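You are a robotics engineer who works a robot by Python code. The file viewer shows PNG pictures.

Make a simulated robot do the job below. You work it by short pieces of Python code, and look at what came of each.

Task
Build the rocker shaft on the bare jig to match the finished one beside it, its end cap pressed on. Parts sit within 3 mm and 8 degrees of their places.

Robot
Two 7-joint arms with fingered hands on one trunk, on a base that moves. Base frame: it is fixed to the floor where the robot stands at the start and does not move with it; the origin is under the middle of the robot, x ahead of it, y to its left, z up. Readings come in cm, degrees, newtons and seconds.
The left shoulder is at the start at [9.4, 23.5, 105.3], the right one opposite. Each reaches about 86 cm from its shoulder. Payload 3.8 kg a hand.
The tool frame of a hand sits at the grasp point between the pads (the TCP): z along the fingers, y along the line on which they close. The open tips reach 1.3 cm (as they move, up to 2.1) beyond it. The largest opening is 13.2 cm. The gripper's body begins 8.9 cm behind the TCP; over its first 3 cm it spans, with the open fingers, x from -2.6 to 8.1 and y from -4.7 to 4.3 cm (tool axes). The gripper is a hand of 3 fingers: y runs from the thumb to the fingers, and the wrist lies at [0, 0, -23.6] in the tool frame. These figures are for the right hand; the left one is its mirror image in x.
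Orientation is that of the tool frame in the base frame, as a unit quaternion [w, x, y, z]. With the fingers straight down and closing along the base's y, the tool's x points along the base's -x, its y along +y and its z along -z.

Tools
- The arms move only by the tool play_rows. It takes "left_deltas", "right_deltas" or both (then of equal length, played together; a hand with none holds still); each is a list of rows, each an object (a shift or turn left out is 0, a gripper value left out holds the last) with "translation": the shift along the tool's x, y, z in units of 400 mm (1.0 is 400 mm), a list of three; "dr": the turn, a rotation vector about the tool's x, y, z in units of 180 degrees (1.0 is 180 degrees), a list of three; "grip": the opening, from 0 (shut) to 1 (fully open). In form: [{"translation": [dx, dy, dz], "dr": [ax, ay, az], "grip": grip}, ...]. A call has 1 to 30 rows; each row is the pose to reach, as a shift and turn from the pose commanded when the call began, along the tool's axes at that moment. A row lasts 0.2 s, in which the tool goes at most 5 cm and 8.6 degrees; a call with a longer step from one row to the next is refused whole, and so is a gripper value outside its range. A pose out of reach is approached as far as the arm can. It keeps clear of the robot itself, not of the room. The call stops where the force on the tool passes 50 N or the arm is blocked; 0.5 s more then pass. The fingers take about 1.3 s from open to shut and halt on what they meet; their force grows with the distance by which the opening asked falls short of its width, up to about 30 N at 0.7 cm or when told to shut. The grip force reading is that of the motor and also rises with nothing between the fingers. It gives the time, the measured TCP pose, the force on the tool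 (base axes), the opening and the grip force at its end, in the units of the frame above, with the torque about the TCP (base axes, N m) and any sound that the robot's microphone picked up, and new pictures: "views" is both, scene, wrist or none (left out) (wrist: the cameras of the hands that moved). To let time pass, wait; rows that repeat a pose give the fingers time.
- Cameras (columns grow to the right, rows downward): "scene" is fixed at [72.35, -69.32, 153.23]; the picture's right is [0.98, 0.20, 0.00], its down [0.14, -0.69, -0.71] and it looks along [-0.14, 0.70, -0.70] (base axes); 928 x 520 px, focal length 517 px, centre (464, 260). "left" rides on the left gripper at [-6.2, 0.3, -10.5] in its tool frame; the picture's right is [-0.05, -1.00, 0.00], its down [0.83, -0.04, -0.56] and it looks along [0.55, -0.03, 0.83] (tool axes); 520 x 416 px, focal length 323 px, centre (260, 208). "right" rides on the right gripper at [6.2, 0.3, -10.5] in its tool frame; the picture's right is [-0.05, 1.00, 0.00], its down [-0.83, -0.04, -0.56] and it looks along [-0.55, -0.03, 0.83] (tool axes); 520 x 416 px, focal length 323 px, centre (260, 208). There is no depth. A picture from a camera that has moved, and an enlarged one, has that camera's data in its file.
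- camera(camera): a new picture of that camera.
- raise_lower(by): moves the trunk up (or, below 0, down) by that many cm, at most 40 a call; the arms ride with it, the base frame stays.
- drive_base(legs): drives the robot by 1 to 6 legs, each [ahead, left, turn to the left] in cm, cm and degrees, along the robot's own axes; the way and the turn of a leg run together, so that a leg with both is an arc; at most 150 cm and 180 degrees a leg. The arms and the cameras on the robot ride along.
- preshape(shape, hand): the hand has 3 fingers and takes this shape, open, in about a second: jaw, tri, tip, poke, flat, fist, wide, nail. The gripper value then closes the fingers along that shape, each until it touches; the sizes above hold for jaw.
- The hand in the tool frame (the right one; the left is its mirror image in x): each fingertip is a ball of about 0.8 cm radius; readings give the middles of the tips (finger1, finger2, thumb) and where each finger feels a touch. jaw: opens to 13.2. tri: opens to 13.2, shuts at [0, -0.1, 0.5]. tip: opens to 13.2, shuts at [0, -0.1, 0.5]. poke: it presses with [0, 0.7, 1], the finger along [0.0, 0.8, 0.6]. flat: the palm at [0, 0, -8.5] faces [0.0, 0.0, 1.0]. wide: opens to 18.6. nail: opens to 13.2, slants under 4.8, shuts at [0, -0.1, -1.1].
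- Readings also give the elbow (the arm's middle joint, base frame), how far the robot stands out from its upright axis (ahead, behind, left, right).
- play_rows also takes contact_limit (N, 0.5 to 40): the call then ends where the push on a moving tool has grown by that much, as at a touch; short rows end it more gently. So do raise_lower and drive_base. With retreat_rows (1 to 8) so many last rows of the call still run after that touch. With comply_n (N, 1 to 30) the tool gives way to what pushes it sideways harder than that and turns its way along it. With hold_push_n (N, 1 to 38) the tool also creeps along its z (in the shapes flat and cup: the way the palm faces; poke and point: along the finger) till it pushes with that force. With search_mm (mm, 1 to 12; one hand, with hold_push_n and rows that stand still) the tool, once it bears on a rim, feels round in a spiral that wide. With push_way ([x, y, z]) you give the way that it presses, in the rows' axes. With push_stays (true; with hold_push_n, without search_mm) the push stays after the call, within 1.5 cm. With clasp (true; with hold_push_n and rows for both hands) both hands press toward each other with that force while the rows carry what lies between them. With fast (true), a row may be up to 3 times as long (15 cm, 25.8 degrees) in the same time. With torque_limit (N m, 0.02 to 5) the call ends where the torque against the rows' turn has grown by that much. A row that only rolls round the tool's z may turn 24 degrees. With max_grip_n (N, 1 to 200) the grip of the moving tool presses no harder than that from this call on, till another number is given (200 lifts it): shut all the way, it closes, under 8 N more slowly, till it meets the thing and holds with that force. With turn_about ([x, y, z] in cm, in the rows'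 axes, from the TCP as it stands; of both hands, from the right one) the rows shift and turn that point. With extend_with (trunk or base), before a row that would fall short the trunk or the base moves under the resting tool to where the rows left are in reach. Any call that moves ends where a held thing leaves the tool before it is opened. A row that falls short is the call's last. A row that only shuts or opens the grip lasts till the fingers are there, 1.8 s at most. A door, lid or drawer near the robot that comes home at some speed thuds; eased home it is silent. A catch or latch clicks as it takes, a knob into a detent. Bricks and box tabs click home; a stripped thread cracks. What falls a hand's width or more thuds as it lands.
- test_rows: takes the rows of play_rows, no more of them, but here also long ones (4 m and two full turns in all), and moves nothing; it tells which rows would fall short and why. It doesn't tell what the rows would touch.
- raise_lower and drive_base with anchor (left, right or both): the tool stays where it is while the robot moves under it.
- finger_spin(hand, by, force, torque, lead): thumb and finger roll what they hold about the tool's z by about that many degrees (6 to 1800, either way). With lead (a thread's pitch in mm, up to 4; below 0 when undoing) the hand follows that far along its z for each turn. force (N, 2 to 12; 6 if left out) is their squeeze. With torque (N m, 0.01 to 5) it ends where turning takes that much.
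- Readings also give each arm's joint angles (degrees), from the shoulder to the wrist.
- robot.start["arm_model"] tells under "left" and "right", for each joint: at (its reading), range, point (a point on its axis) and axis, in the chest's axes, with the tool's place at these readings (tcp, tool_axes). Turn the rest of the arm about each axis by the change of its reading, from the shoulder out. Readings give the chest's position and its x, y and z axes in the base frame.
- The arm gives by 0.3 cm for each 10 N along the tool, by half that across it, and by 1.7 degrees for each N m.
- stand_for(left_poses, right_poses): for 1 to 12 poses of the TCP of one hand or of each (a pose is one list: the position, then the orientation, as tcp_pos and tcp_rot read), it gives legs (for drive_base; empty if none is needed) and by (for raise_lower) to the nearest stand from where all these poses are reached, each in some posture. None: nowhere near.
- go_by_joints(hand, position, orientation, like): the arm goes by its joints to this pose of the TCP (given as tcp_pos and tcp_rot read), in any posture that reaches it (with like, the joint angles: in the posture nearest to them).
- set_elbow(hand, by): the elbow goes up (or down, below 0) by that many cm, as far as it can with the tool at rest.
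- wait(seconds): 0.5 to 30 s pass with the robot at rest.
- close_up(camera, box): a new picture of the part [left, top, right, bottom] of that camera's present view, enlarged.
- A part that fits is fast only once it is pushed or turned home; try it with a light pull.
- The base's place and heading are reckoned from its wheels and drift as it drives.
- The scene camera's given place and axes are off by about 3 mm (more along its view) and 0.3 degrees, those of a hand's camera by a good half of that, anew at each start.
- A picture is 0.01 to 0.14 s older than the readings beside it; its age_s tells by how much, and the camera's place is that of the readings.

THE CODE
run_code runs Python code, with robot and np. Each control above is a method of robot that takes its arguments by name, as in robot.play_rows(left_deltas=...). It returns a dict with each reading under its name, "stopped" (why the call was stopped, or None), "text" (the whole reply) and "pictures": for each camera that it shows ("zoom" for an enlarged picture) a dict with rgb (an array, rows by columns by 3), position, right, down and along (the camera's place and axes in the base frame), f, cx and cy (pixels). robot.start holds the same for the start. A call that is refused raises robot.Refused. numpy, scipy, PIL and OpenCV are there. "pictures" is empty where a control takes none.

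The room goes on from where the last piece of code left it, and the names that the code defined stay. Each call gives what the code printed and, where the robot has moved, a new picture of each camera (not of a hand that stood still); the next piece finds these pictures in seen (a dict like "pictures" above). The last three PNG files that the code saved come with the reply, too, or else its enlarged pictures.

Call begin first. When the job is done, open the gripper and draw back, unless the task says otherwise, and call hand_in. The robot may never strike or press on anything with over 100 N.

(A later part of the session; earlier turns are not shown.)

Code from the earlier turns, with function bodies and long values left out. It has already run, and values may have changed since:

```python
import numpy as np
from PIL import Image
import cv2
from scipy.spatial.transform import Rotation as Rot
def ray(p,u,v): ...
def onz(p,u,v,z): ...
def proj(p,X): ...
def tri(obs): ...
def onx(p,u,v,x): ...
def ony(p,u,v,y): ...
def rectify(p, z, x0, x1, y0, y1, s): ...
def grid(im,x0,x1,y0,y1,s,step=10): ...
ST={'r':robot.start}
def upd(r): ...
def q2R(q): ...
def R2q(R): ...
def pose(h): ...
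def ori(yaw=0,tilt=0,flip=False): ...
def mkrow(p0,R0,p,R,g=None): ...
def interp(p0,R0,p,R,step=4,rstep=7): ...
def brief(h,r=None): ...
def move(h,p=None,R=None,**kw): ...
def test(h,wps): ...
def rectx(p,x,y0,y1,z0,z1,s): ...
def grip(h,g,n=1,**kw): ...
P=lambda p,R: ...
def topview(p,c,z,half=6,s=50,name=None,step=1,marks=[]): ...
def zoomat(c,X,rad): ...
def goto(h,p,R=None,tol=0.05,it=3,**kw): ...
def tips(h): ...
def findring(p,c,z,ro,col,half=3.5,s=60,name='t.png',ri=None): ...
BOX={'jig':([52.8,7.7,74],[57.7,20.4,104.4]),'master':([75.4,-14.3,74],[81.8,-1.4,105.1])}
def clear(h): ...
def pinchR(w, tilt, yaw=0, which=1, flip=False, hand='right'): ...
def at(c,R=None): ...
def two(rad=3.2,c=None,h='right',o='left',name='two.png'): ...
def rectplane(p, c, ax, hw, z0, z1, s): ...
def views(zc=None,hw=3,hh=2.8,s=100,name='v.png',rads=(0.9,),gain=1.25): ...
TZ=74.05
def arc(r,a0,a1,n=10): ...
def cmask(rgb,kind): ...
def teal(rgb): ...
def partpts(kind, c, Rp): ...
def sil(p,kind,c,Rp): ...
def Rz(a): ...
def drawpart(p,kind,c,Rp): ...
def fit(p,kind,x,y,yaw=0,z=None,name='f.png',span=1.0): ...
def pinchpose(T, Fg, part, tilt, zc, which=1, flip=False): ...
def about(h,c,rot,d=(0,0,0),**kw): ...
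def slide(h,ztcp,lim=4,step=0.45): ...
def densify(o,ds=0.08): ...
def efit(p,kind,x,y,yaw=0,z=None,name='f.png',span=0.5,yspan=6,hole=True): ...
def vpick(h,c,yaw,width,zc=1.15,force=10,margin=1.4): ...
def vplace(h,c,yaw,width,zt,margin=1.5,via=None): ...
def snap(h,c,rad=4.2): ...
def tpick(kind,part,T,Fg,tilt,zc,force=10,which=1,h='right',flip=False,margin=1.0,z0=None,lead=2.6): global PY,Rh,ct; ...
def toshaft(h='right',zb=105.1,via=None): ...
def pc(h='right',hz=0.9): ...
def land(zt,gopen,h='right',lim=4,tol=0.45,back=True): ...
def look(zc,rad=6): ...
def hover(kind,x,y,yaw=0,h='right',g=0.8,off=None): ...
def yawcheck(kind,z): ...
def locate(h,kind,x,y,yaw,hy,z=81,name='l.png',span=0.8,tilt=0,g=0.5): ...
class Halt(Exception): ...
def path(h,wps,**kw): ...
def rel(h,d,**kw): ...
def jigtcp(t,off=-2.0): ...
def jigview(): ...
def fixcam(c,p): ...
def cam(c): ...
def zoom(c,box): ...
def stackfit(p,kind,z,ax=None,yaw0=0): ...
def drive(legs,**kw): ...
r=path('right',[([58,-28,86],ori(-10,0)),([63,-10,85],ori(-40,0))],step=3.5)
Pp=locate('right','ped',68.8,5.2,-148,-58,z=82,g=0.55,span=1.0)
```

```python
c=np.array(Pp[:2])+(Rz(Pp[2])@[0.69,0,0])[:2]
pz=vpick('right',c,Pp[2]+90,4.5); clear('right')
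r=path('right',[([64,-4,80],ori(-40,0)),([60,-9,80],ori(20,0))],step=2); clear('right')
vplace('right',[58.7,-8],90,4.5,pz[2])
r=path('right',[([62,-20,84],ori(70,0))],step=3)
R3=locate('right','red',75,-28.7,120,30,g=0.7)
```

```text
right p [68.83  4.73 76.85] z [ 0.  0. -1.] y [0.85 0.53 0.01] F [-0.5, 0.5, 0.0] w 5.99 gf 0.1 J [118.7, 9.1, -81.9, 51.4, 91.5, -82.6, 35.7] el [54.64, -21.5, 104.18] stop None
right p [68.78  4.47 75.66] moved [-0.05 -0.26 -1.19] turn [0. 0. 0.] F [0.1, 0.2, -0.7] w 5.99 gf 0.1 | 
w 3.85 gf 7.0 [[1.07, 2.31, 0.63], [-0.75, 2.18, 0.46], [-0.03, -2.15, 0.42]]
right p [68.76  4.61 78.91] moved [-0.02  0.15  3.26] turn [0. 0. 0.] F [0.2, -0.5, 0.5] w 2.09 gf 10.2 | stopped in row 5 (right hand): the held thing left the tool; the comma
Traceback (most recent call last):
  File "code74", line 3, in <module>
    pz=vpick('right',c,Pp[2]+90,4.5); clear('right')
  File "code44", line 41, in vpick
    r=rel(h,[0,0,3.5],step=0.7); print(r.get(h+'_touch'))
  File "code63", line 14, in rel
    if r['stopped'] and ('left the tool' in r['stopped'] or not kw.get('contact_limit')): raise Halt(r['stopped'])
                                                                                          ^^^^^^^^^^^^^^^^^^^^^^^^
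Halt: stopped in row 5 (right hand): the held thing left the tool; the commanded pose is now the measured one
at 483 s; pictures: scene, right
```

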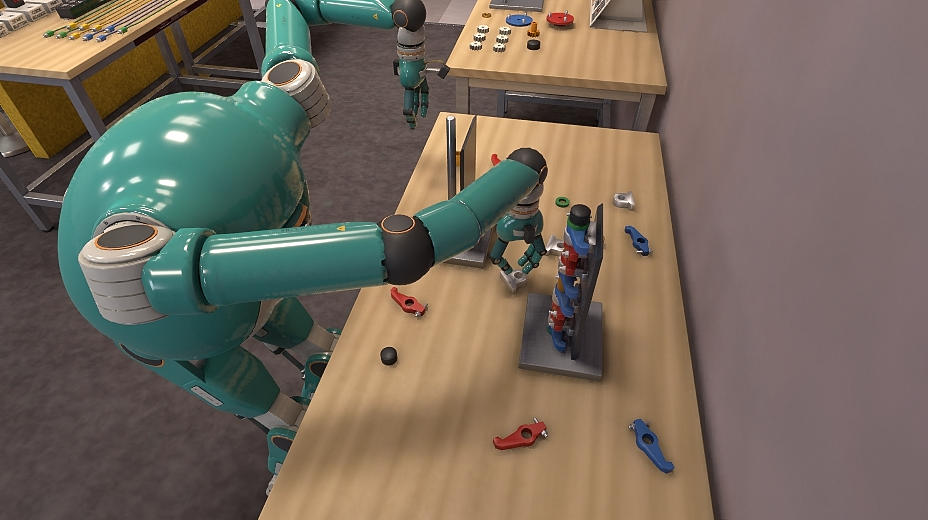

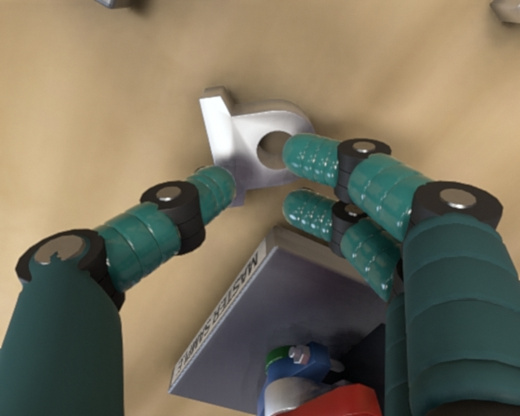

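```python
r=grip('right',0.5)
Pz=zoomat('right',[69.3,5,75],4.5); Pp=efit(Pz,'ped',69.3,5,-148,name='l.png',span=0.8,yspan=9)
c=np.array(Pp[:2])+(Rz(Pp[2])@[0.69,0,0])[:2]
R=ori(Pp[2]+90,0)
r=grip('right',5.6/13.2)
r=goto('right',[c[0],c[1],76.5],R,step=1,it=2)
r=rel('right',[0,0,-1.6],step=0.12,contact_limit=3.5); print(tips('right'),r.get('right_touch'))
ims=[cam('right')['rgb']]
r=grip('right',0.1,max_grip_n=10); print(r['right_tcp_pos'],r['right_wrist_force'],r['right_grip_width'],r['right_grasp_force'],r['right_fingertips'],r.get('right_touch'))
r=upd(robot.wait(seconds=1)); print(r['right_tcp_pos'],r['right_wrist_force'],r['right_grip_width'],r['right_grasp_force'],r['right_fingertips'],r.get('right_touch'))
ims.append(cam('right')['rgb'])
for i in range(2):
    r=rel('right',[0,0,0.5],step=0.15); print(r['right_fingertips'],r.get('right_touch')); ims.append(cam('right')['rgb'])
r=upd(robot.wait(seconds=3)); print(r['right_wrist_force'],r['right_fingertips'],r.get('right_touch')); ims.append(cam('right')['rgb'])
Image.fromarray(np.hstack([cv2.resize(a[80:270,160:370],None,fx=1.4,fy=1.4) for a in ims])).save('a.png')
```

```text
efit ped [  69.56    5.05 -143.1 ] score 0.79
right p [68.97  4.63 76.67] z [ 0.  0. -1.] y [0.8 0.6 0. ] F [0.3, 0.8, 0.9] w 5.61 gf 0.1 J [117.9, 8.4, -81.9, 50.0, 91.1, -82.3, 29.9] el [54.31, -21.27, 104.07] stop None
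right p [68.88  4.6  75.39] moved [-0.09 -0.03 -1.28] turn [ 0.15 -0.2  -0.1 ] F [-0.9, -0.3, 0.8] w 5.61 gf 0.1 | stopped in row 13 (right hand): the force on the tool changed by as mu
[[71.07  7.69 74.87]
 [72.53  5.77 74.97]
 [65.95  2.33 74.92]] [None, [-0.94, 3.57, 1.46], None]
[68.91, 4.46, 75.49] [0.4, 0.8, 0.4] 3.97 10.2 [[1.16, 2.93, 0.53], [-1.16, 2.56, 0.45], [-0.04, -2.87, 0.47]] [[1.01, 2.39, 0.71], [-0.75, 2.08, 0.54], [0.06, -2.32, 0.5]]
[68.94, 4.46, 75.48] [-0.8, 0.1, 2.0] 3.92 10.0 [[1.16, 2.93, 0.53], [-1.16, 2.56, 0.45], [-0.01, -2.78, 0.4]] [[0.97, 2.3, 0.75], [-0.75, 2.07, 0.47], [-0.02, -2.17, 0.4]]
right p [68.86  4.5  75.9 ] moved [-0.08  0.04  0.42] turn [-0.15 -0.05 -0.  ] F [-0.2, 0.1, -0.6] w 3.93 gf 10.5 | 
[[1.16, 2.93, 0.53], [-1.16, 2.56, 0.45], [-0.01, -2.78, 0.4]] [[0.9, 2.35, 0.46], [-0.66, 2.04, 0.44], [0.02, -2.12, 0.43]]
right p [68.85  4.59 76.4 ] moved [-0.01  0.09  0.5 ] turn [0. 0. 0.] F [-1.0, -0.5, -0.4] w 3.93 gf 10.3 | 
[[1.16, 2.93, 0.53], [-1.16, 2.56, 0.45], [-0.01, -2.78, 0.4]] [[1.03, 2.4, 0.52], [-0.64, 2.09, 0.46], [-0.02, -2.15, 0.37]]
[-0.3, -0.2, -0.5] [[1.16, 2.93, 0.53], [-1.16, 2.56, 0.45], [-0.01, -2.78, 0.4]] [[1.0, 2.43, 0.51], [-0.76, 2.11, 0.48], [-0.02, -2.07, 0.31]]
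at 497 s; pictures: scene, right, l.png, a.png
```

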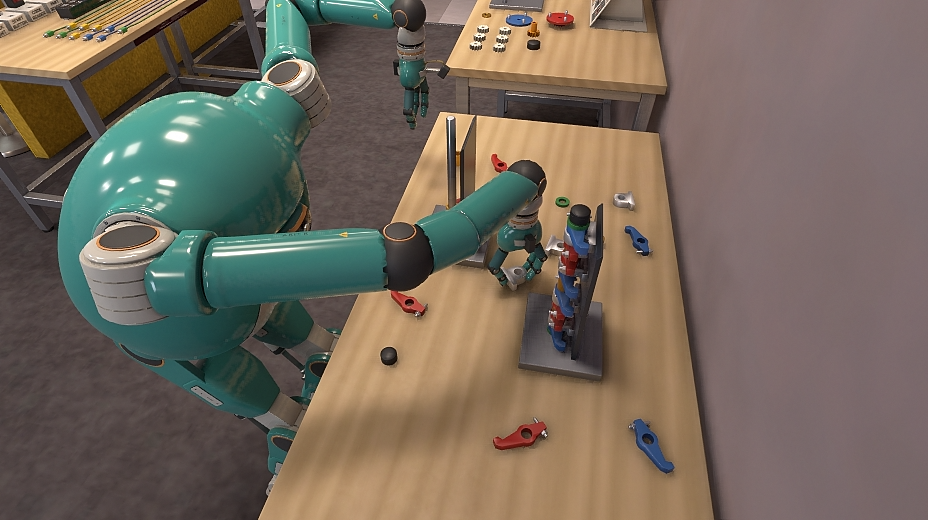

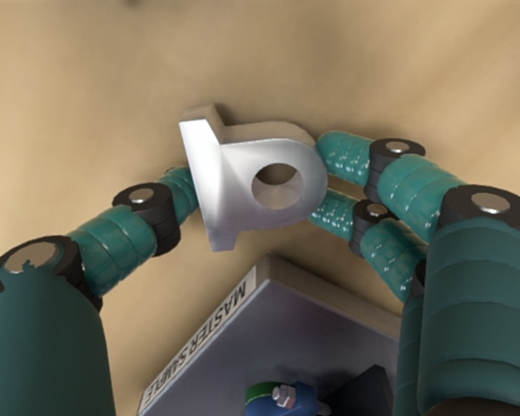

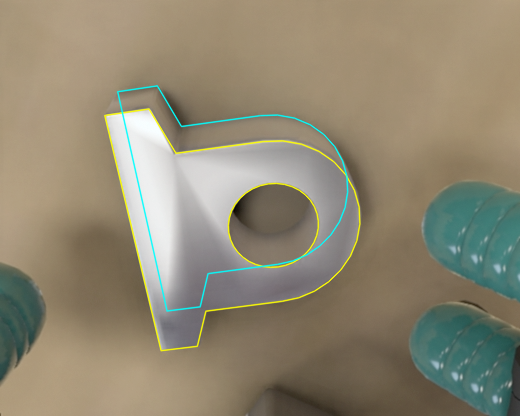

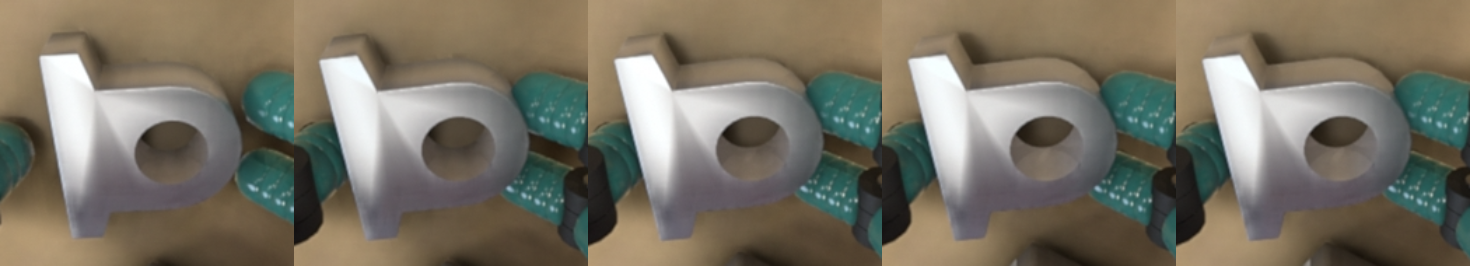

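```python
def vpick(h,c,yaw,width,force=10,margin=1.2,z0=None,up=2.6):
    z0=TZ if z0 is None else z0
    R=ori(yaw,0); p=np.array([c[0],c[1],z0+1.4]); g=(width+margin)/13.2
    move(h,p+[0,0,4],R,grip=g,step=3,quiet=True); grip(h,g)
    r=goto(h,p+[0,0,1.2],R,step=1.5,it=2)
    for i in range(3):
        r=rel(h,[0,0,p[2]-0.45-pose(h)[0][2]],step=0.12,contact_limit=3.5)
        if pose(h)[0][2]<p[2]+0.35: break
    else: raise Halt('blocked on the way down')
    r=grip(h,max(0,width-2.5)/13.2,max_grip_n=force); r=upd(robot.wait(seconds=0.8))
    print('w',r[h+'_grip_width'],'gf',r[h+'_grasp_force'],r.get(h+'_touch'))
    pz=pose(h)[0].copy()
    r=rel(h,[0,0,0.9],step=0.15,quiet=True); r=rel(h,[0,0,up],step=0.5,quiet=True)
    print('lifted w',r[h+'_grip_width'],r.get(h+'_touch'))
    if r[h+'_grip_width']<width-1.3: raise Halt('nothing held')
    return pz
r=rel('right',[0,0,2.5],step=0.5)
r=path('right',[([64,-4,79],ori(-40,0)),([60,-9,79],ori(20,0))],step=2); clear('right')
vplace('right',[58.7,-8],90,4.5,75.48)
r=path('right',[([62,-20,84],ori(70,0))],step=3)
R3=locate('right','red',75,-28.7,120,30,g=0.7)
```

```text
right p [68.98  4.57 78.97] moved [0.1  0.   2.59] turn [0. 0. 0.] F [-0.7, 0.7, -0.8] w 3.93 gf 10.1 | 
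right p [59.9  -8.88 78.96] z [-0. -0. -1.] y [-0.35  0.94 -0.  ] F [-0.1, 0.5, -0.7] w 3.85 gf 10.0 J [112.9, 38.8, -80.3, 102.6, 88.5, -83.6, -21.5] el [56.59, -38.47, 105.94] stop None
  clear {'jig': (13.1, 'fore'), 'master': (10.5, 'fore')}
right p [58.76 -7.81 76.15] z [-0.    0.01 -1.  ] y [-1.    0.01  0.  ] F [-0.3, -0.3, -0.7] w 3.85 gf 9.8 J [111.4, 36.5, -82.6, 102.9, 85.8, -81.1, -88.3] el [56.62, -37.15, 104.51] stop None
right p [58.6  -7.95 75.44] moved [-0.16 -0.14 -0.71] turn [ 0.08 -0.08 -0.  ] F [-0.7, -0.2, 0.5] w 3.89 gf 9.8 | stopped in row 9 (right hand): the force on the tool changed by as muc
right p [ 62.23 -19.85  84.14] z [-0.   -0.01 -1.  ] y [-0.94  0.33  0.  ] F [0.5, 0.1, 0.5] w 6.01 gf 0.1 J [114.7, 58.4, -77.5, 110.6, 95.2, -86.2, -82.6] el [53.04, -48.27, 109.71] stop None
  clear {'jig': (37.0, 'fore'), 'master': (10.5, 'fore')}
fit red [ 75.28 -28.94 129.1 ] cover 0.98
efit red [ 75.25 -28.96 128.82] score 0.95
at 514 s; pictures: scene, right, l.png
```

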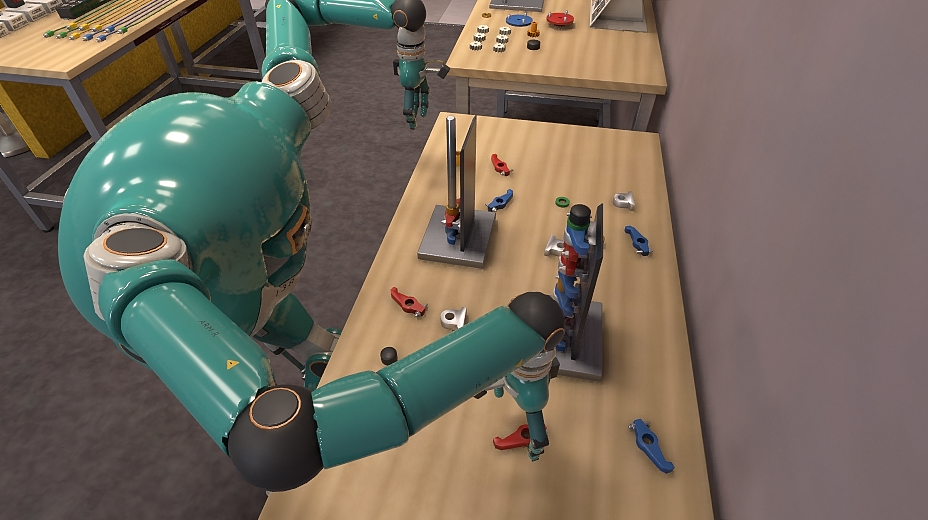

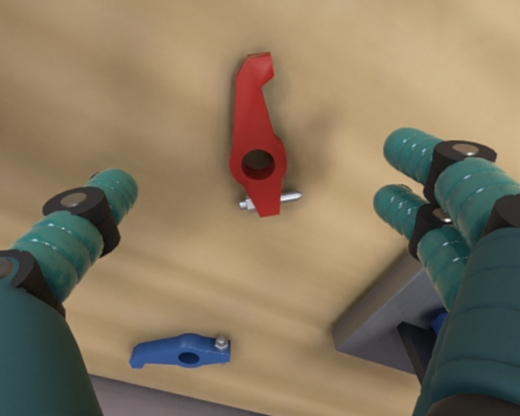

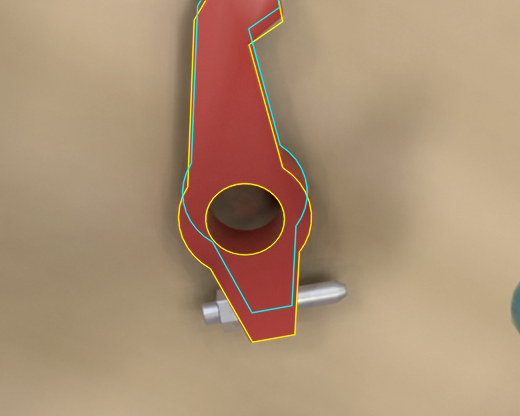

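```python
pz=vpick('right',R3[:2],R3[2]-90,3.0)
vplace('right',[59,-27.5],-90,3.0,pz[2],via=[([68,-28,79],ori(-10,0))])
r=path('right',[([62,-30,84],ori(-40,0))],step=3)
r=drive([[10,0,0]]); clear('left'); clear('right')
print(test('right',[([85,-29,84],ori(-40,0)),([93.6,-26.3,80],ori(-55,0)),([93.6,-26.3,75.3],ori(-55,0))]).split('\n')[0])
```

```text
right p [ 75.21 -28.98  76.6 ] z [ 0. -0. -1.] y [-0.63  0.78 -0.  ] F [-0.2, -0.1, -1.5] w 4.28 gf 0.0 J [108.1, 57.4, -81.8, 80.9, 92.5, -79.5, -81.2] el [53.03, -48.7, 105.76] stop None
right p [ 75.12 -28.92  75.42] moved [-0.09  0.06 -1.18] turn [0.11 0.04 0.11] F [-0.3, 0.1, 2.5] w 4.12 gf 0.0 | stopped in row 14 (right hand): the force on the tool changed by as mu
w 2.55 gf 7.3 [[0.79, 1.43, 0.5], [-1.0, 1.75, 0.79], [-0.04, -1.55, 0.37]]
lifted w 2.55 [[0.69, 1.48, 0.54], [-0.91, 1.53, 0.52], [-0.07, -1.34, 0.36]]
right p [ 58.93 -27.43  76.16] z [ 0. -0. -1.] y [1. 0. 0.] F [-0.3, 0.4, -0.6] w 2.54 gf 10.4 J [105.7, 70.3, -83.6, 121.7, 85.9, -76.4, 76.0] el [49.04, -54.6, 106.87] stop None
right p [ 58.92 -27.38  75.34] moved [-0.01  0.05 -0.82] turn [ 0.08 -0.08  0.08] F [-0.7, 0.0, 1.0] w 2.53 gf 9.6 | stopped in row 9 (right hand): the force on the tool changed by as muc
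right p [ 62.07 -30.04  83.92] z [ 0.    0.01 -1.  ] y [0.64 0.77 0.01] F [-0.1, 1.1, 0.5] w 4.58 gf 0.0 J [111.4, 76.0, -77.1, 116.7, 96.6, -84.0, 15.6] el [47.07, -56.01, 110.2] stop None
base [25.7, -10.14, 0.2] out [52.7, 28.0, 58.7, 53.0] chest [30.15, -10.09, 105.14] None
  clear {'jig': (11.2, 'hand'), 'master': (37.3, 'upper')}
  clear {'jig': (34.0, 'cam'), 'master': (11.2, 'fore')}
every row is in reach
at 540 s; pictures: scene, right, left
```

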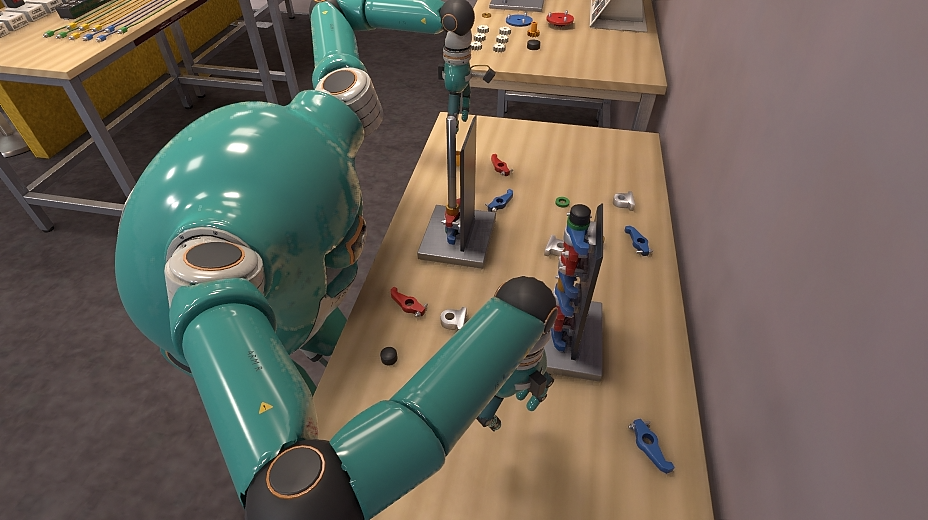

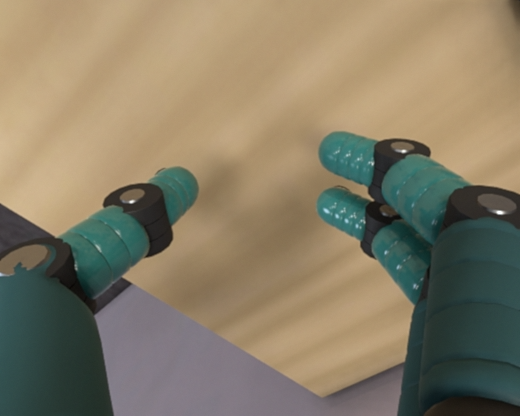

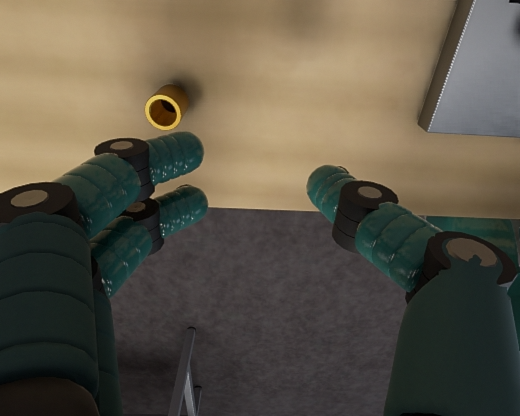

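```python
r=path('right',[([85,-30,84],ori(-45,0))],step=3,grip=0.33); clear('right')
B2=locate('right','blue',93.6,-26.3,33,-56,g=0.33,z=81.5)
print(ST['r']['stands out'])
```

```text
right p [ 85.18 -29.87  84.12] z [-0. -0. -1.] y [ 0.7   0.71 -0.  ] F [0.4, 0.7, -0.1] w 4.31 gf 0.1 J [112.6, 61.0, -77.4, 82.4, 95.9, -87.7, 1.5] el [62.77, -49.59, 108.81] stop None
  clear {'jig': (39.3, 'cam'), 'master': (8.5, 'cam')}
  clear {'jig': (39.3, 'upper'), 'master': (7.0, 'cam')}
fit blue [ 94.36 -26.01  25.54] cover 0.95
efit blue [ 94.32 -25.96  25.6 ] score 1.04
[73.8, 28.0, 58.7, 37.0]
at 543 s; pictures: scene, right, l.png
```

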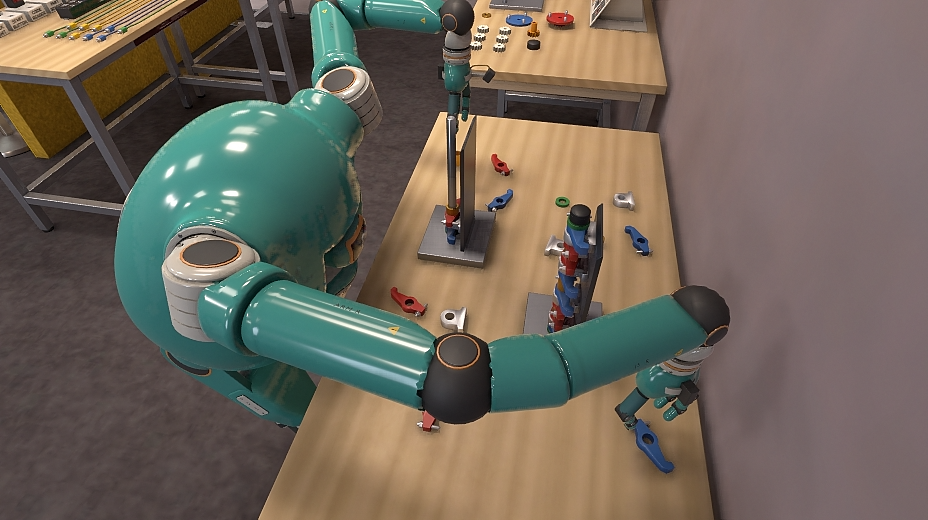

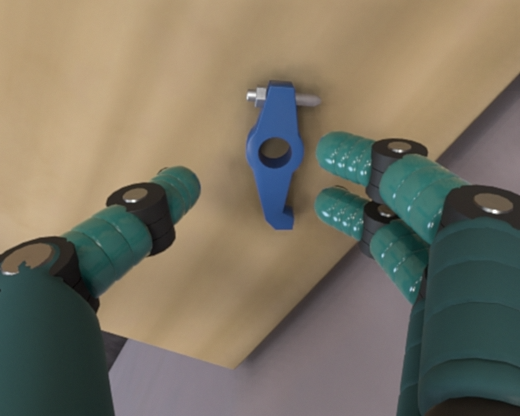

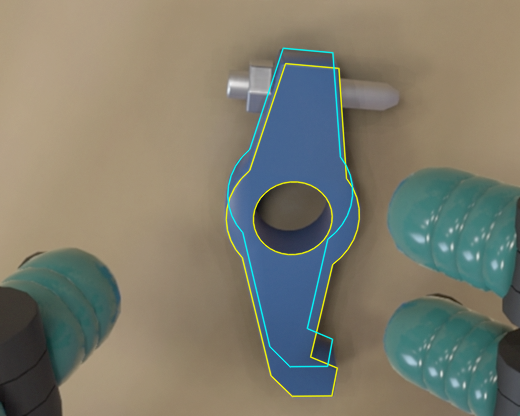

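```python
pz=vpick('right',B2[:2],B2[2]-90,3.0)
r=path('right',[([85,-30,79],ori(-70,0))],step=2.5); clear('right')
vplace('right',[60,-37.5],-90,3.0,pz[2],via=[([70,-37.5,79],ori(-90,0))])
r=path('right',[([62,-42,88],ori(-20,0))],step=3)
```

```text
right p [ 94.5  -26.    76.78] z [ 0.  0. -1.] y [0.9  0.44 0.  ] F [0.3, 0.2, 0.4] w 4.24 gf 0.1 J [110.3, 36.6, -77.5, 40.7, 91.3, -83.9, 2.6] el [66.85, -37.13, 103.17] stop None
right p [ 94.31 -25.9   75.38] moved [-0.19  0.1  -1.4 ] turn [-0.06 -0.1  -0.  ] F [0.3, 0.1, 0.4] w 4.14 gf 0.1 | stopped in row 14 (right hand): the force on the tool changed by as mu
w 2.54 gf 9.8 [[1.01, 1.58, 0.58], [-1.05, 1.21, 0.47], [0.21, -1.37, 0.4]]
lifted w 2.54 [[1.0, 1.62, 0.46], [-1.04, 1.25, 0.38], [0.17, -1.43, 0.39]]
right p [ 85.1  -29.92  79.07] z [ 0. -0. -1.] y [ 0.94  0.34 -0.  ] F [-0.4, 0.0, 0.4] w 2.43 gf 10.5 J [108.8, 60.2, -79.6, 83.3, 93.2, -82.4, 27.5] el [62.94, -49.46, 106.36] stop None
  clear {'jig': (39.5, 'cam'), 'master': (7.3, 'cam')}
right p [ 59.9  -37.51  76.09] z [-0. -0. -1.] y [ 1.  0. -0.] F [-0.3, -1.0, -0.4] w 2.42 gf 10.3 J [96.4, 95.8, -82.8, 141.5, 81.7, -70.5, 70.3] el [48.07, -62.82, 110.08] stop None
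right p [ 60.08 -37.56  75.44] moved [ 0.18 -0.05 -0.65] turn [-0.08 -0.08  0.  ] F [0.1, -0.9, 1.1] w 2.42 gf 9.8 | stopped in row 8 (right hand): the force on the tool changed by as muc
right p [ 62.22 -41.83  87.9 ] z [ 0.  0. -1.] y [0.34 0.94 0.  ] F [-0.7, -0.1, -0.1] w 4.6 gf 0.1 J [104.3, 108.2, -68.9, 135.2, 104.9, -83.1, -17.3] el [42.32, -63.95, 114.59] stop None
at 566 s; pictures: scene, right
```

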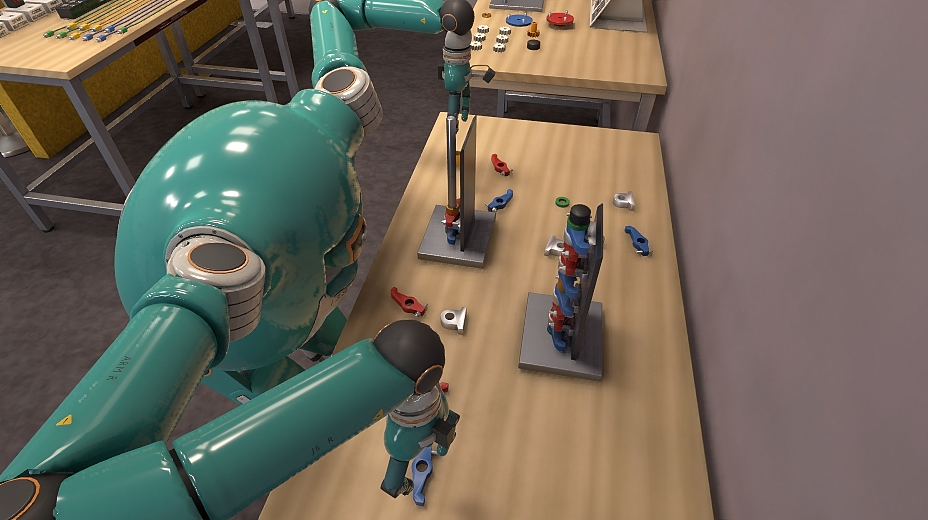

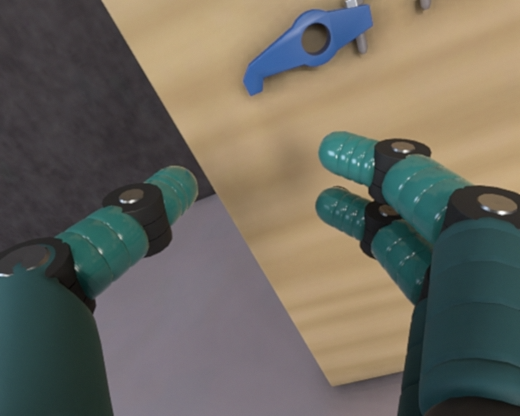

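```python
r=drive([[-25.7,0,0],[0,32,0],[0,0,-30]]); clear('left'); clear('right')
r=drive([[19*0.866,19*0.5,0]]); clear('left'); clear('right'); brief('left'); brief('right')
```

```text
base [-0.75, 22.94, -29.3] out [41.7, 28.0, 58.7, 61.4] chest [3.04, 20.7, 105.3] None
  clear {'jig': (25.4, 'cam'), 'master': (54.8, 'cam')}
  clear {'jig': (44.3, 'hand'), 'master': (56.1, 'fore')}
base [17.57, 23.21, -29.3] out [41.8, 28.0, 58.7, 61.4] chest [21.86, 20.91, 105.2] None
  clear {'jig': (16.9, 'upper'), 'master': (49.3, 'cam')}
  clear {'jig': (31.9, 'hand'), 'master': (37.4, 'hand')}
left p [62.68 52.69 90.53] z [ 0.  0. -1.] y [0.49 0.87 0.  ] F [-0.1, 0.2, -0.4] w 4.07 gf 0.0 J [125.7, 146.7, -90.5, 134.0, -74.9, 94.2, -75.6] el [38.92, 71.18, 111.24] stop None
right p [ 34.11 -22.69  87.87] z [-0.  0. -1.] y [ 0.76  0.65 -0.  ] F [-1.0, -0.5, -0.3] w 4.61 gf 0.0 J [104.3, 108.1, -69.0, 135.0, 104.9, -83.2, -17.3] el [5.97, -31.8, 114.33] stop None
at 574 s; pictures: scene, right, left
```

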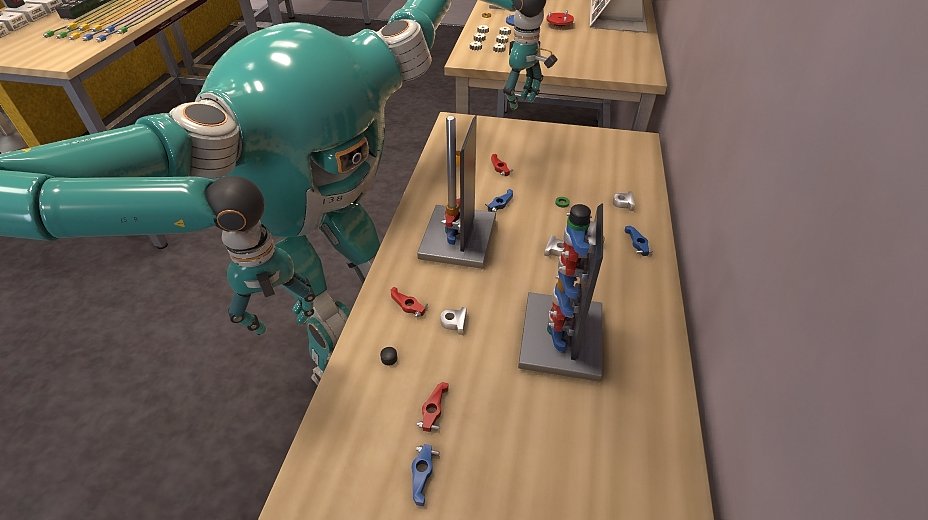

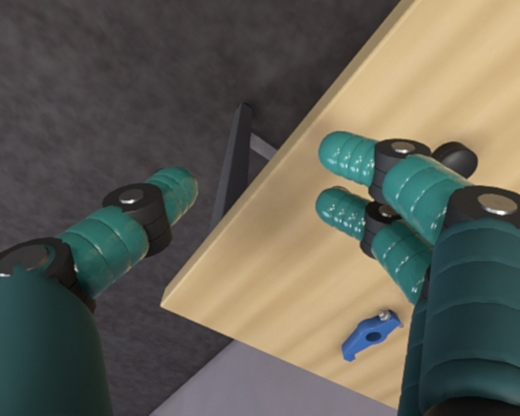

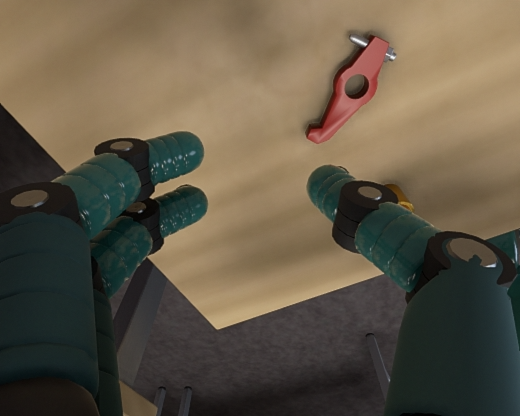

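```python
r=path('left',[([72,42,96],ori(-20,15)),([78,32,100],ori(-10,35))],step=3,grip=0.9); r=grip('left',1.0); clear('left')
Lo=cam('left')
im=rectify(Lo,75.4,55,102,5,55,18); Image.fromarray(grid(im,55,102,5,55,18,5)).save('c.png')
```

```text
left p [ 77.81  31.98 100.21] z [ 0.56 -0.1  -0.82] y [ 0.17  0.99 -0.  ] F [0.5, -0.4, 0.0] w 11.96 gf 0.0 J [127.7, 110.2, -77.1, 132.1, -97.6, 83.8, -18.7] el [57.17, 63.28, 115.4] stop None
  clear {'jig': (14.0, 'hand'), 'master': (30.0, 'hand')}
at 578 s; pictures: scene, left, c.png
```

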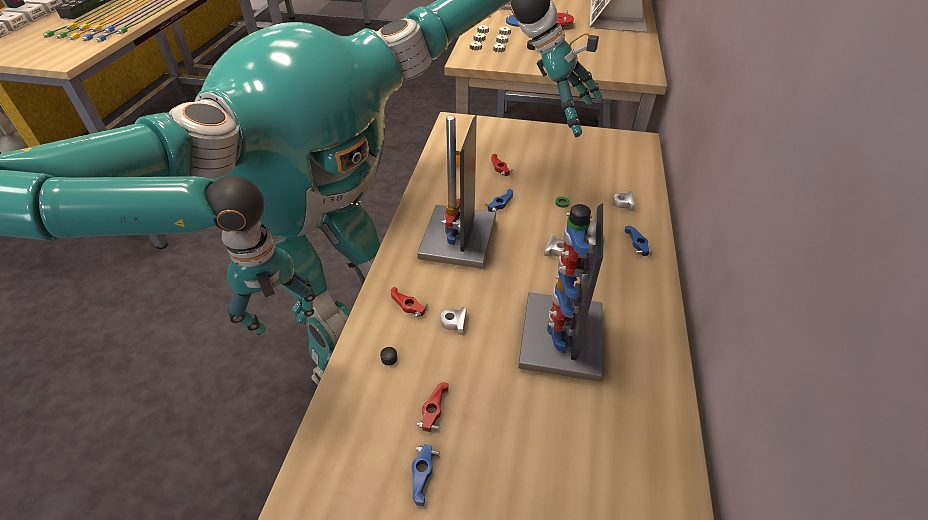

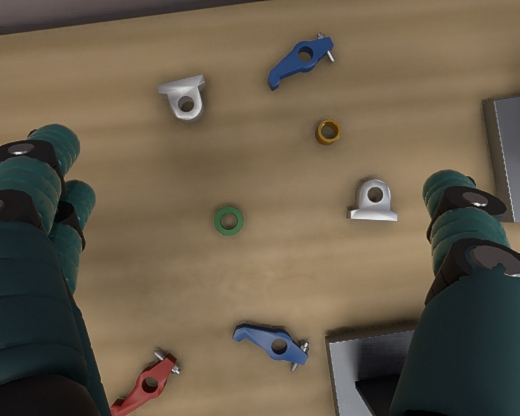

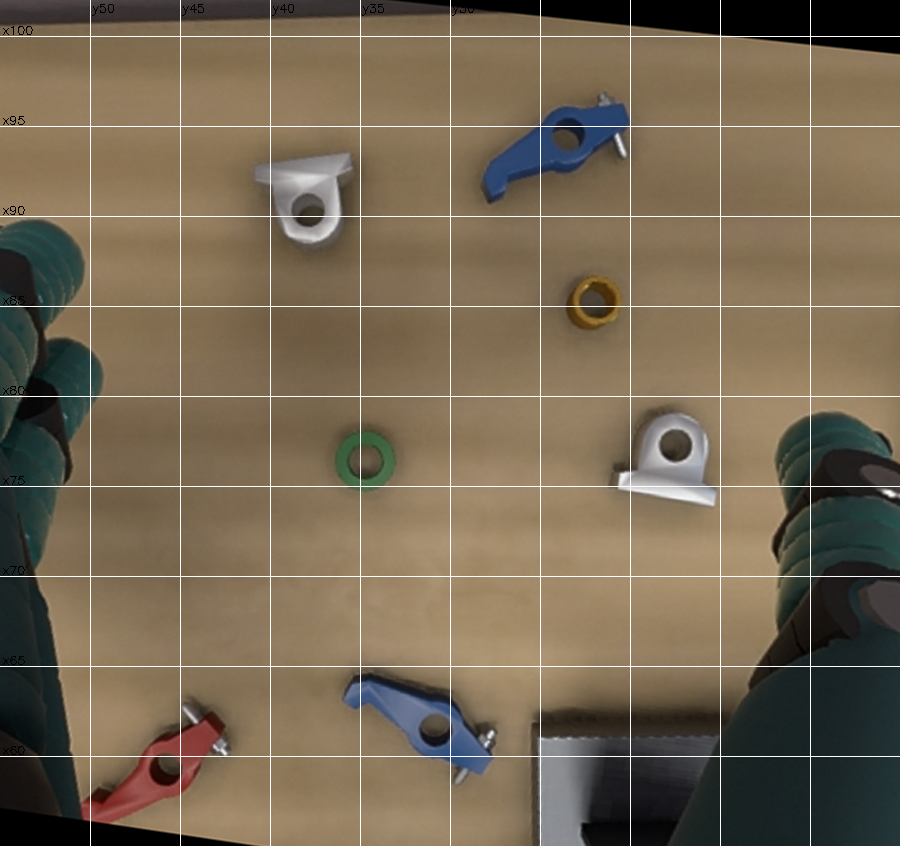

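```python
BOX['jig']=([51.9,10.5,74],[57.0,23.4,104.4]); BOX['master']=([75.4,-12.8,74],[81.8,0.1,105.1])
for nm,p,y in [('B4',[94.5,23.4],110),('P4',[91,37.8],97),('gold',[85.2,22],0),('P3',[76.6,17.6],79),('G1',[76.4,34.7],0),('a',[67,40],0),('b',[67.5,29.5],0),('c',[63,52],0),('d',[55,59],0),('e',[59,56],90),('f',[70,48],0)]:
    print(nm,test('left',[(p+[82],ori(y/2,0)),(p+[79],ori(y,0)),(p+[75.3],ori(y,0))]).split('\n')[0][:170])
```

```text
B4 every row is in reach
P4 every row is in reach
gold every row is in reach
P3 every row is in reach
G1 every row is in reach
a every row is in reach
b every row is in reach
c every row is in reach
d every row is in reach
e every row is in reach
f every row is in reach
at 578 s; pictures: scene
```

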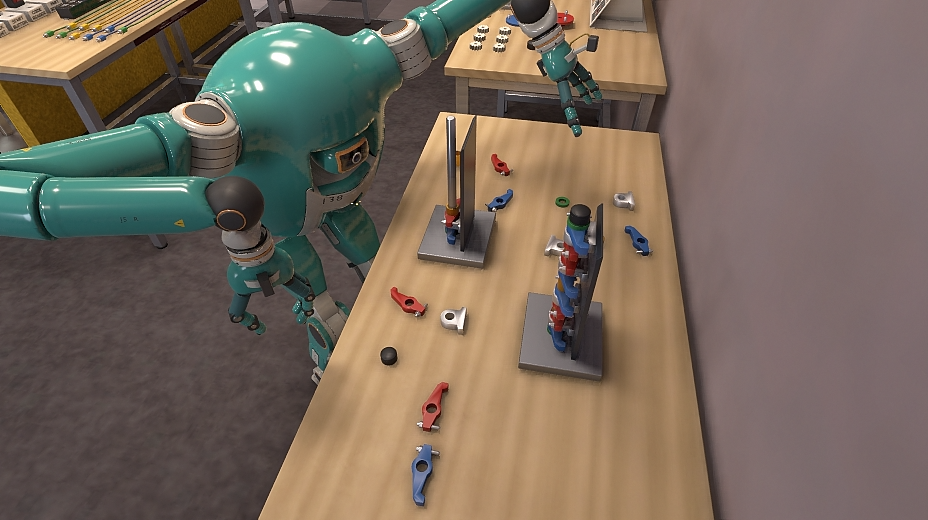

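```python
r=path('left',[([84,37,88],ori(50,0))],step=3,grip=0.45)
Pp=locate('left','ped',90.3,37.8,7.5,97,g=0.45)
print(test('left',[([70,52,80],ori(90,0)),([58,60,80],ori(90,0)),([50.5,61,79],ori(90,0)),([50.5,61,75.3],ori(90,0))]).split('\n')[0][:200])
c=np.array(Pp[:2])+(Rz(Pp[2])@[0.69,0,0])[:2]
pz=vpick('left',c,Pp[2]+90,4.5)
```

```text
left p [83.98 37.08 87.69] z [-0.  0. -1.] y [-0.77  0.64  0.  ] F [0.6, -0.6, 0.4] w 5.9 gf 0.0 J [116.9, 97.1, -89.4, 92.9, -76.0, 84.6, 9.7] el [62.91, 57.88, 113.58] stop None
  clear {'jig': (15.0, 'upper'), 'master': (35.0, 'fore')}
efit ped [90.16 37.86  7.52] score 0.85
every row is in reach
left p [90.72 37.79 76.71] z [ 0.  0. -1.] y [-0.99 -0.13 -0.  ] F [-0.3, 0.7, -0.5] w 5.61 gf 0.2 J [104.0, 84.1, -92.8, 72.0, -74.8, 71.1, 45.6] el [66.54, 52.99, 109.08] stop None
left p [90.68 37.85 75.38] moved [-0.04  0.06 -1.33] turn [0. 0. 0.] F [0.9, 0.2, 1.1] w 5.62 gf 0.0 | stopped in row 13 (left hand): the force on the tool changed by as muc
w 3.94 gf 9.2 [[-0.97, 2.43, 0.59], [0.81, 2.26, 0.61], [-0.1, -2.22, 0.43]]
lifted w 3.95 [[-1.04, 2.34, 0.53], [0.65, 2.29, 0.46], [-0.08, -2.05, 0.45]]
at 594 s; pictures: scene, left, l.png
```

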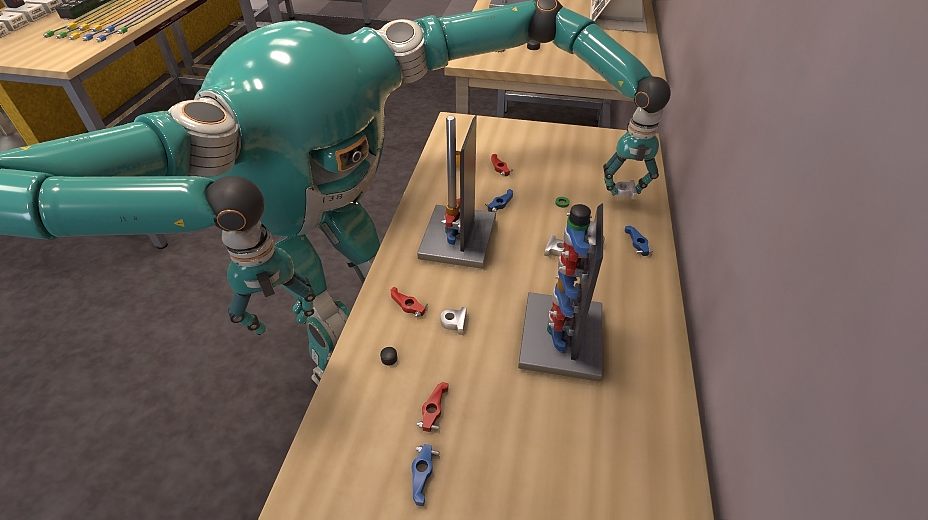

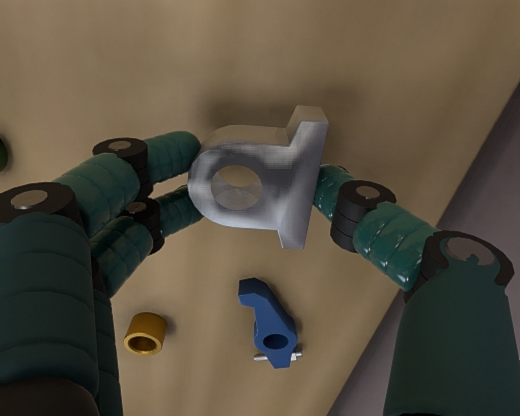

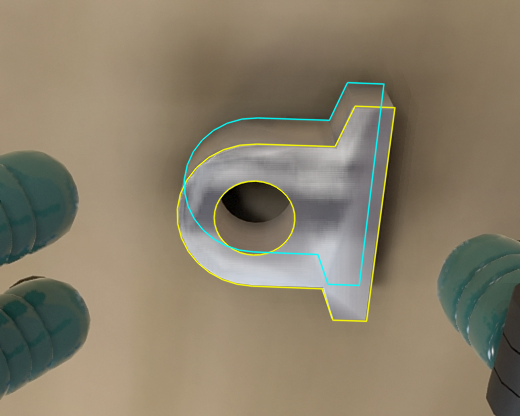

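```python
vplace('left',[50.5,61],90,4.5,pz[2],via=[([70,53,79.5],ori(90,0)),([58,60,79.5],ori(90,0))])
r=path('left',[([62,55,84],ori(50,0)),([76,34,84],ori(-30,0)),([77,24,83],ori(-80,0))],step=3,grip=0.45); clear('left')
Pp=locate('left','ped',77.3,17.5,169,-101,g=0.45)
```

```text
left p [50.59 60.98 75.88] z [ 0. -0. -1.] y [-1.    0.01 -0.  ] F [-0.3, 0.2, -0.4] w 3.93 gf 9.9 J [-42.7, 38.2, 58.3, 141.4, -105.0, 91.4, 24.7] el [22.46, 70.82, 99.44] stop None
left p [50.59 60.99 75.83] moved [ 0.    0.01 -0.05] turn [ 0.16 -0.    0.  ] F [-1.0, -0.7, -0.6] w 3.95 gf 10.1 | stopped in row 4 (left hand): the force on the tool changed by as much
left p [77.08 24.15 82.94] z [-0.  0. -1.] y [ 0.98  0.18 -0.  ] F [0.3, 0.5, 0.0] w 5.95 gf 0.0 J [-38.6, 141.8, 54.0, 94.6, -64.4, 64.4, -104.3] el [63.83, 47.77, 118.62] stop None
  clear {'jig': (13.8, 'fore'), 'master': (15.5, 'cam')}
!! stopped: None err 2.70
Traceback (most recent call last):
  File "code84", line 4, in <module>
    Pp=locate('left','ped',77.3,17.5,169,-101,g=0.45)
  File "code61", line 4, in locate
    move(h,np.array([x,y,z])+off,R,grip=g,quiet=True); grip(h,g); clear(h)
    ~~~~^^^^^^^^^^^^^^^^^^^^^^^^^^^^^^^^^^^^^^^^^^^^^
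  File "code5", line 47, in move
    def move(h,p=None,R=None,**kw): return path(h,[(p,R)],**kw)
                                           ~~~~^^^^^^^^^^^^^^^^
  File "code63", line 8, in path
    if not kw.get('contact_limit') and (r['stopped'] or err>1.0): raise Halt('%s err %.1f'%(r['stopped'],err))
                                                                  ^^^^^^^^^^^^^^^^^^^^^^^^^^^^^^^^^^^^^^^^^^^^
Halt: None err 2.7
at 612 s; pictures: scene, left
```

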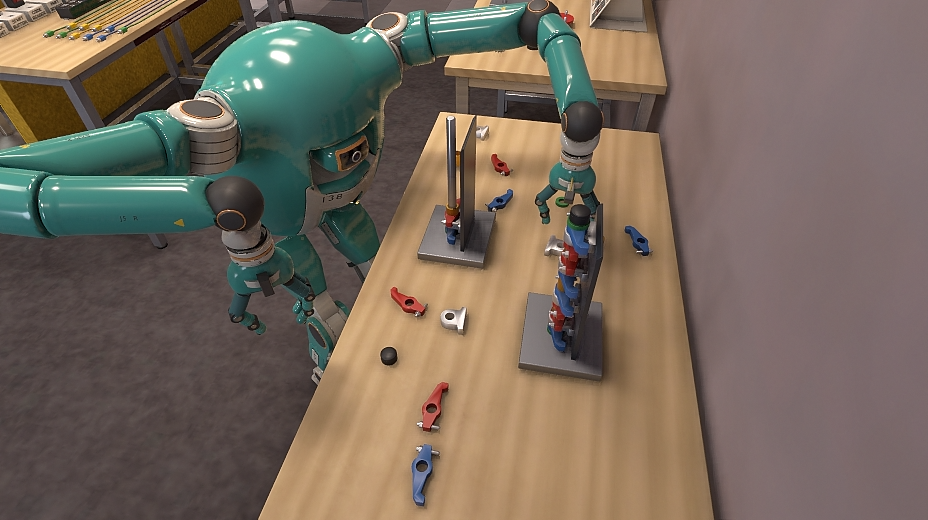

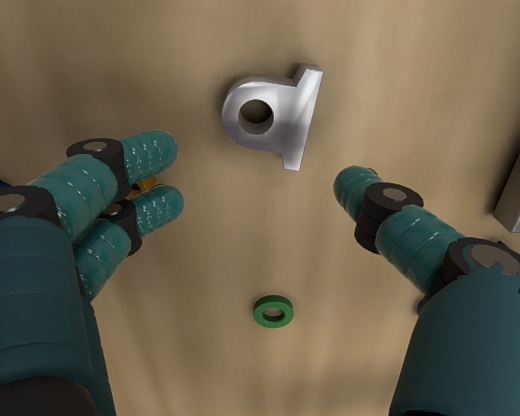

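```python
brief('left')
r=path('left',[([78,30,88],ori(-60,0)),([74,54,95],ori(0,0))],step=3); clear('left')
r=upd(robot.go_by_joints(hand='left',position=[75,54,95],orientation=R2q(ori(0,0)),like=[125,120,-88,100,-75,95,-60])); brief('left'); clear('left')
def vplace(h,c,yaw,width,zt,margin=1.5,via=None,up=4.5):
    R=ori(yaw,0); p=np.array([c[0],c[1],zt])
    path(h,(via or [])+[(p+[0,0,3.5],R)],step=2.5,rstep=6,quiet=True)
    move(h,p+[0,0,0.8],R,step=0.8)
    for i in range(4):
        r=rel(h,[0,0,zt-0.45-pose(h)[0][2]],step=0.12,contact_limit=3.5)
        if pose(h)[0][2]<zt+0.18: break
    else: raise Halt('not down')
    grip(h,(width+margin)/13.2)
    rel(h,[0,0,up],step=0.9,quiet=True)
```

```text
left p [77.18 18.61 81.77] z [ 0. -0. -1.] y [ 1.   -0.08  0.  ] F [-0.6, 0.6, -0.6] w 5.95 gf 0.0 J [-61.8, 146.5, 86.3, 87.8, -78.6, 76.1, -111.6] el [66.04, 45.72, 111.97] stop None
left p [73.97 54.05 94.91] z [-0.  0. -1.] y [-0.  1.  0.] F [0.3, 0.7, 0.8] w 5.95 gf 0.1 J [-39.8, 92.1, 80.8, 102.4, -77.6, 102.2, -51.8] el [49.14, 69.84, 111.85] stop None
  clear {'jig': (15.7, 'upper'), 'master': (48.7, 'upper')}
left p [75.02 53.97 95.1 ] z [ 0.  0. -1.] y [-0.  1.  0.] F [0.5, 0.8, 0.0] w 5.95 gf 0.1 J [-1.2, 88.1, 55.9, 100.9, -86.2, 116.3, -50.4] el [52.53, 68.43, 105.37] stop None
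  clear {'jig': (15.6, 'upper'), 'master': (48.6, 'upper')}
at 620 s; pictures: scene, left
```

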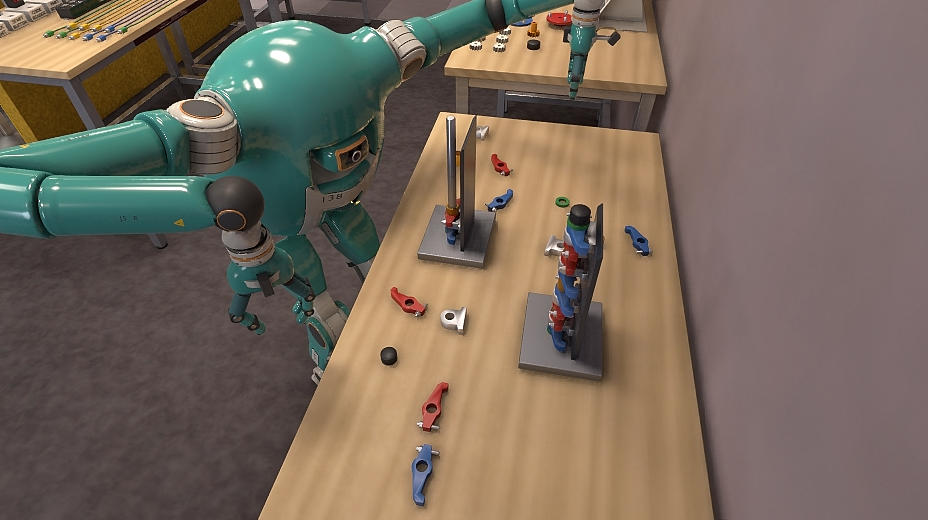

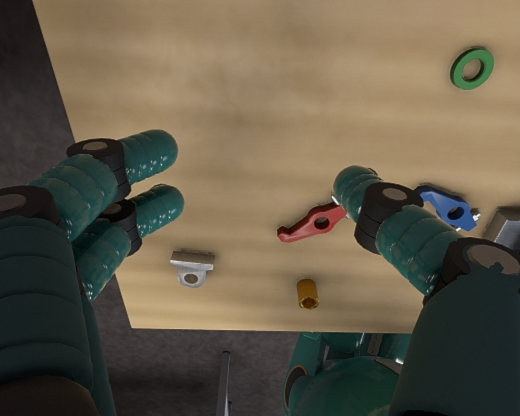

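```python
AM=robot.start['arm_model']
def fk(h,q):
    m=AM[h]; Rr=np.eye(3); t=np.zeros(3); pts=[]
    for i in range(7):
        a=np.array(m['axis'][i]); a=a/np.linalg.norm(a); pt=np.array(m['point'][i])
        pts.append(Rr@pt+t)
        Q=Rot.from_rotvec(a*np.radians(q[i]-m['at'][i])).as_matrix()
        t=t+Rr@(pt-Q@pt); Rr=Rr@Q
    C=np.array(ST['r']['chest axes']).T; c=np.array(ST['r']['chest position'])
    return C@(Rr@np.array(m['tcp'])+t)+c, C@Rr@np.array(m['tool_axes']).T, np.array(pts)@C.T+c
from scipy.optimize import least_squares
def ik(h,p,R,q0):
    lo,hi=np.array(AM[h]['range']).T
    def res(q):
        a,B,_=fk(h,q); return np.r_[a-p,20*Rot.from_matrix(B.T@R).as_rotvec(),0.002*(q-q0)]
    s=least_squares(res,np.clip(q0,lo+2,hi-2),bounds=(lo+1,hi-1)); return s.x,np.linalg.norm(s.fun[:6])
print(fk('left',ST['r']['left_joint angles'])[:2])
q,e=ik('left',np.array([80,44,88.]),ori(0,0),np.array([118,105,-89,95,-76,86,-45.])); print(q,e,fk('left',q)[2][3])
r=move('left',[80,44,88],ori(0,0))
r=upd(robot.go_by_joints(hand='left',position=[80,44,88.5],orientation=R2q(ori(0,0)),like=[float(a) for a in q])); brief('left'); clear('left'); print(r['text'][:200])
```

```text
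(array([74.98, 54.02, 94.95]), array([[-1., -0., -0.],
       [-0.,  1.,  0.],
       [ 0.,  0., -1.]]))
[115.76 110.32 -91.22 102.91 -75.93  82.81 -44.22] 0.00020410050940828547 [ 57.28  63.22 114.64]
left p [79.99 44.22 87.82] z [-0.  0. -1.] y [-0.  1.  0.] F [-0.6, -0.1, 0.0] w 5.95 gf 0.1 J [-8.3, 111.8, 31.2, 96.6, -72.0, 81.3, -45.4] el [56.99, 63.0, 115.53] stop None
left p [80.05 44.02 88.44] z [ 0.  0. -1.] y [-0.01  1.    0.  ] F [0.2, -0.8, 0.0] w 5.95 gf 0.1 J [4.5, 111.4, 21.0, 97.3, -71.7, 83.3, -44.8] el [57.14, 62.89, 114.65] stop None
  clear {'jig': (15.5, 'upper'), 'master': (39.2, 'hand')}
time: 626.0
left_tcp_pos: [80.05, 44.02, 88.44]
left_tcp_rot: [0.0, -0.003, 1.0, 0.0]
left_wrist_force: [0.2, -0.8, 0.0]
left_torque: [0.03, 0.02, -0.02]
left_grip_width: 5.95
left_grasp_force: 0.1
le
at 626 s; pictures: scene, left
```

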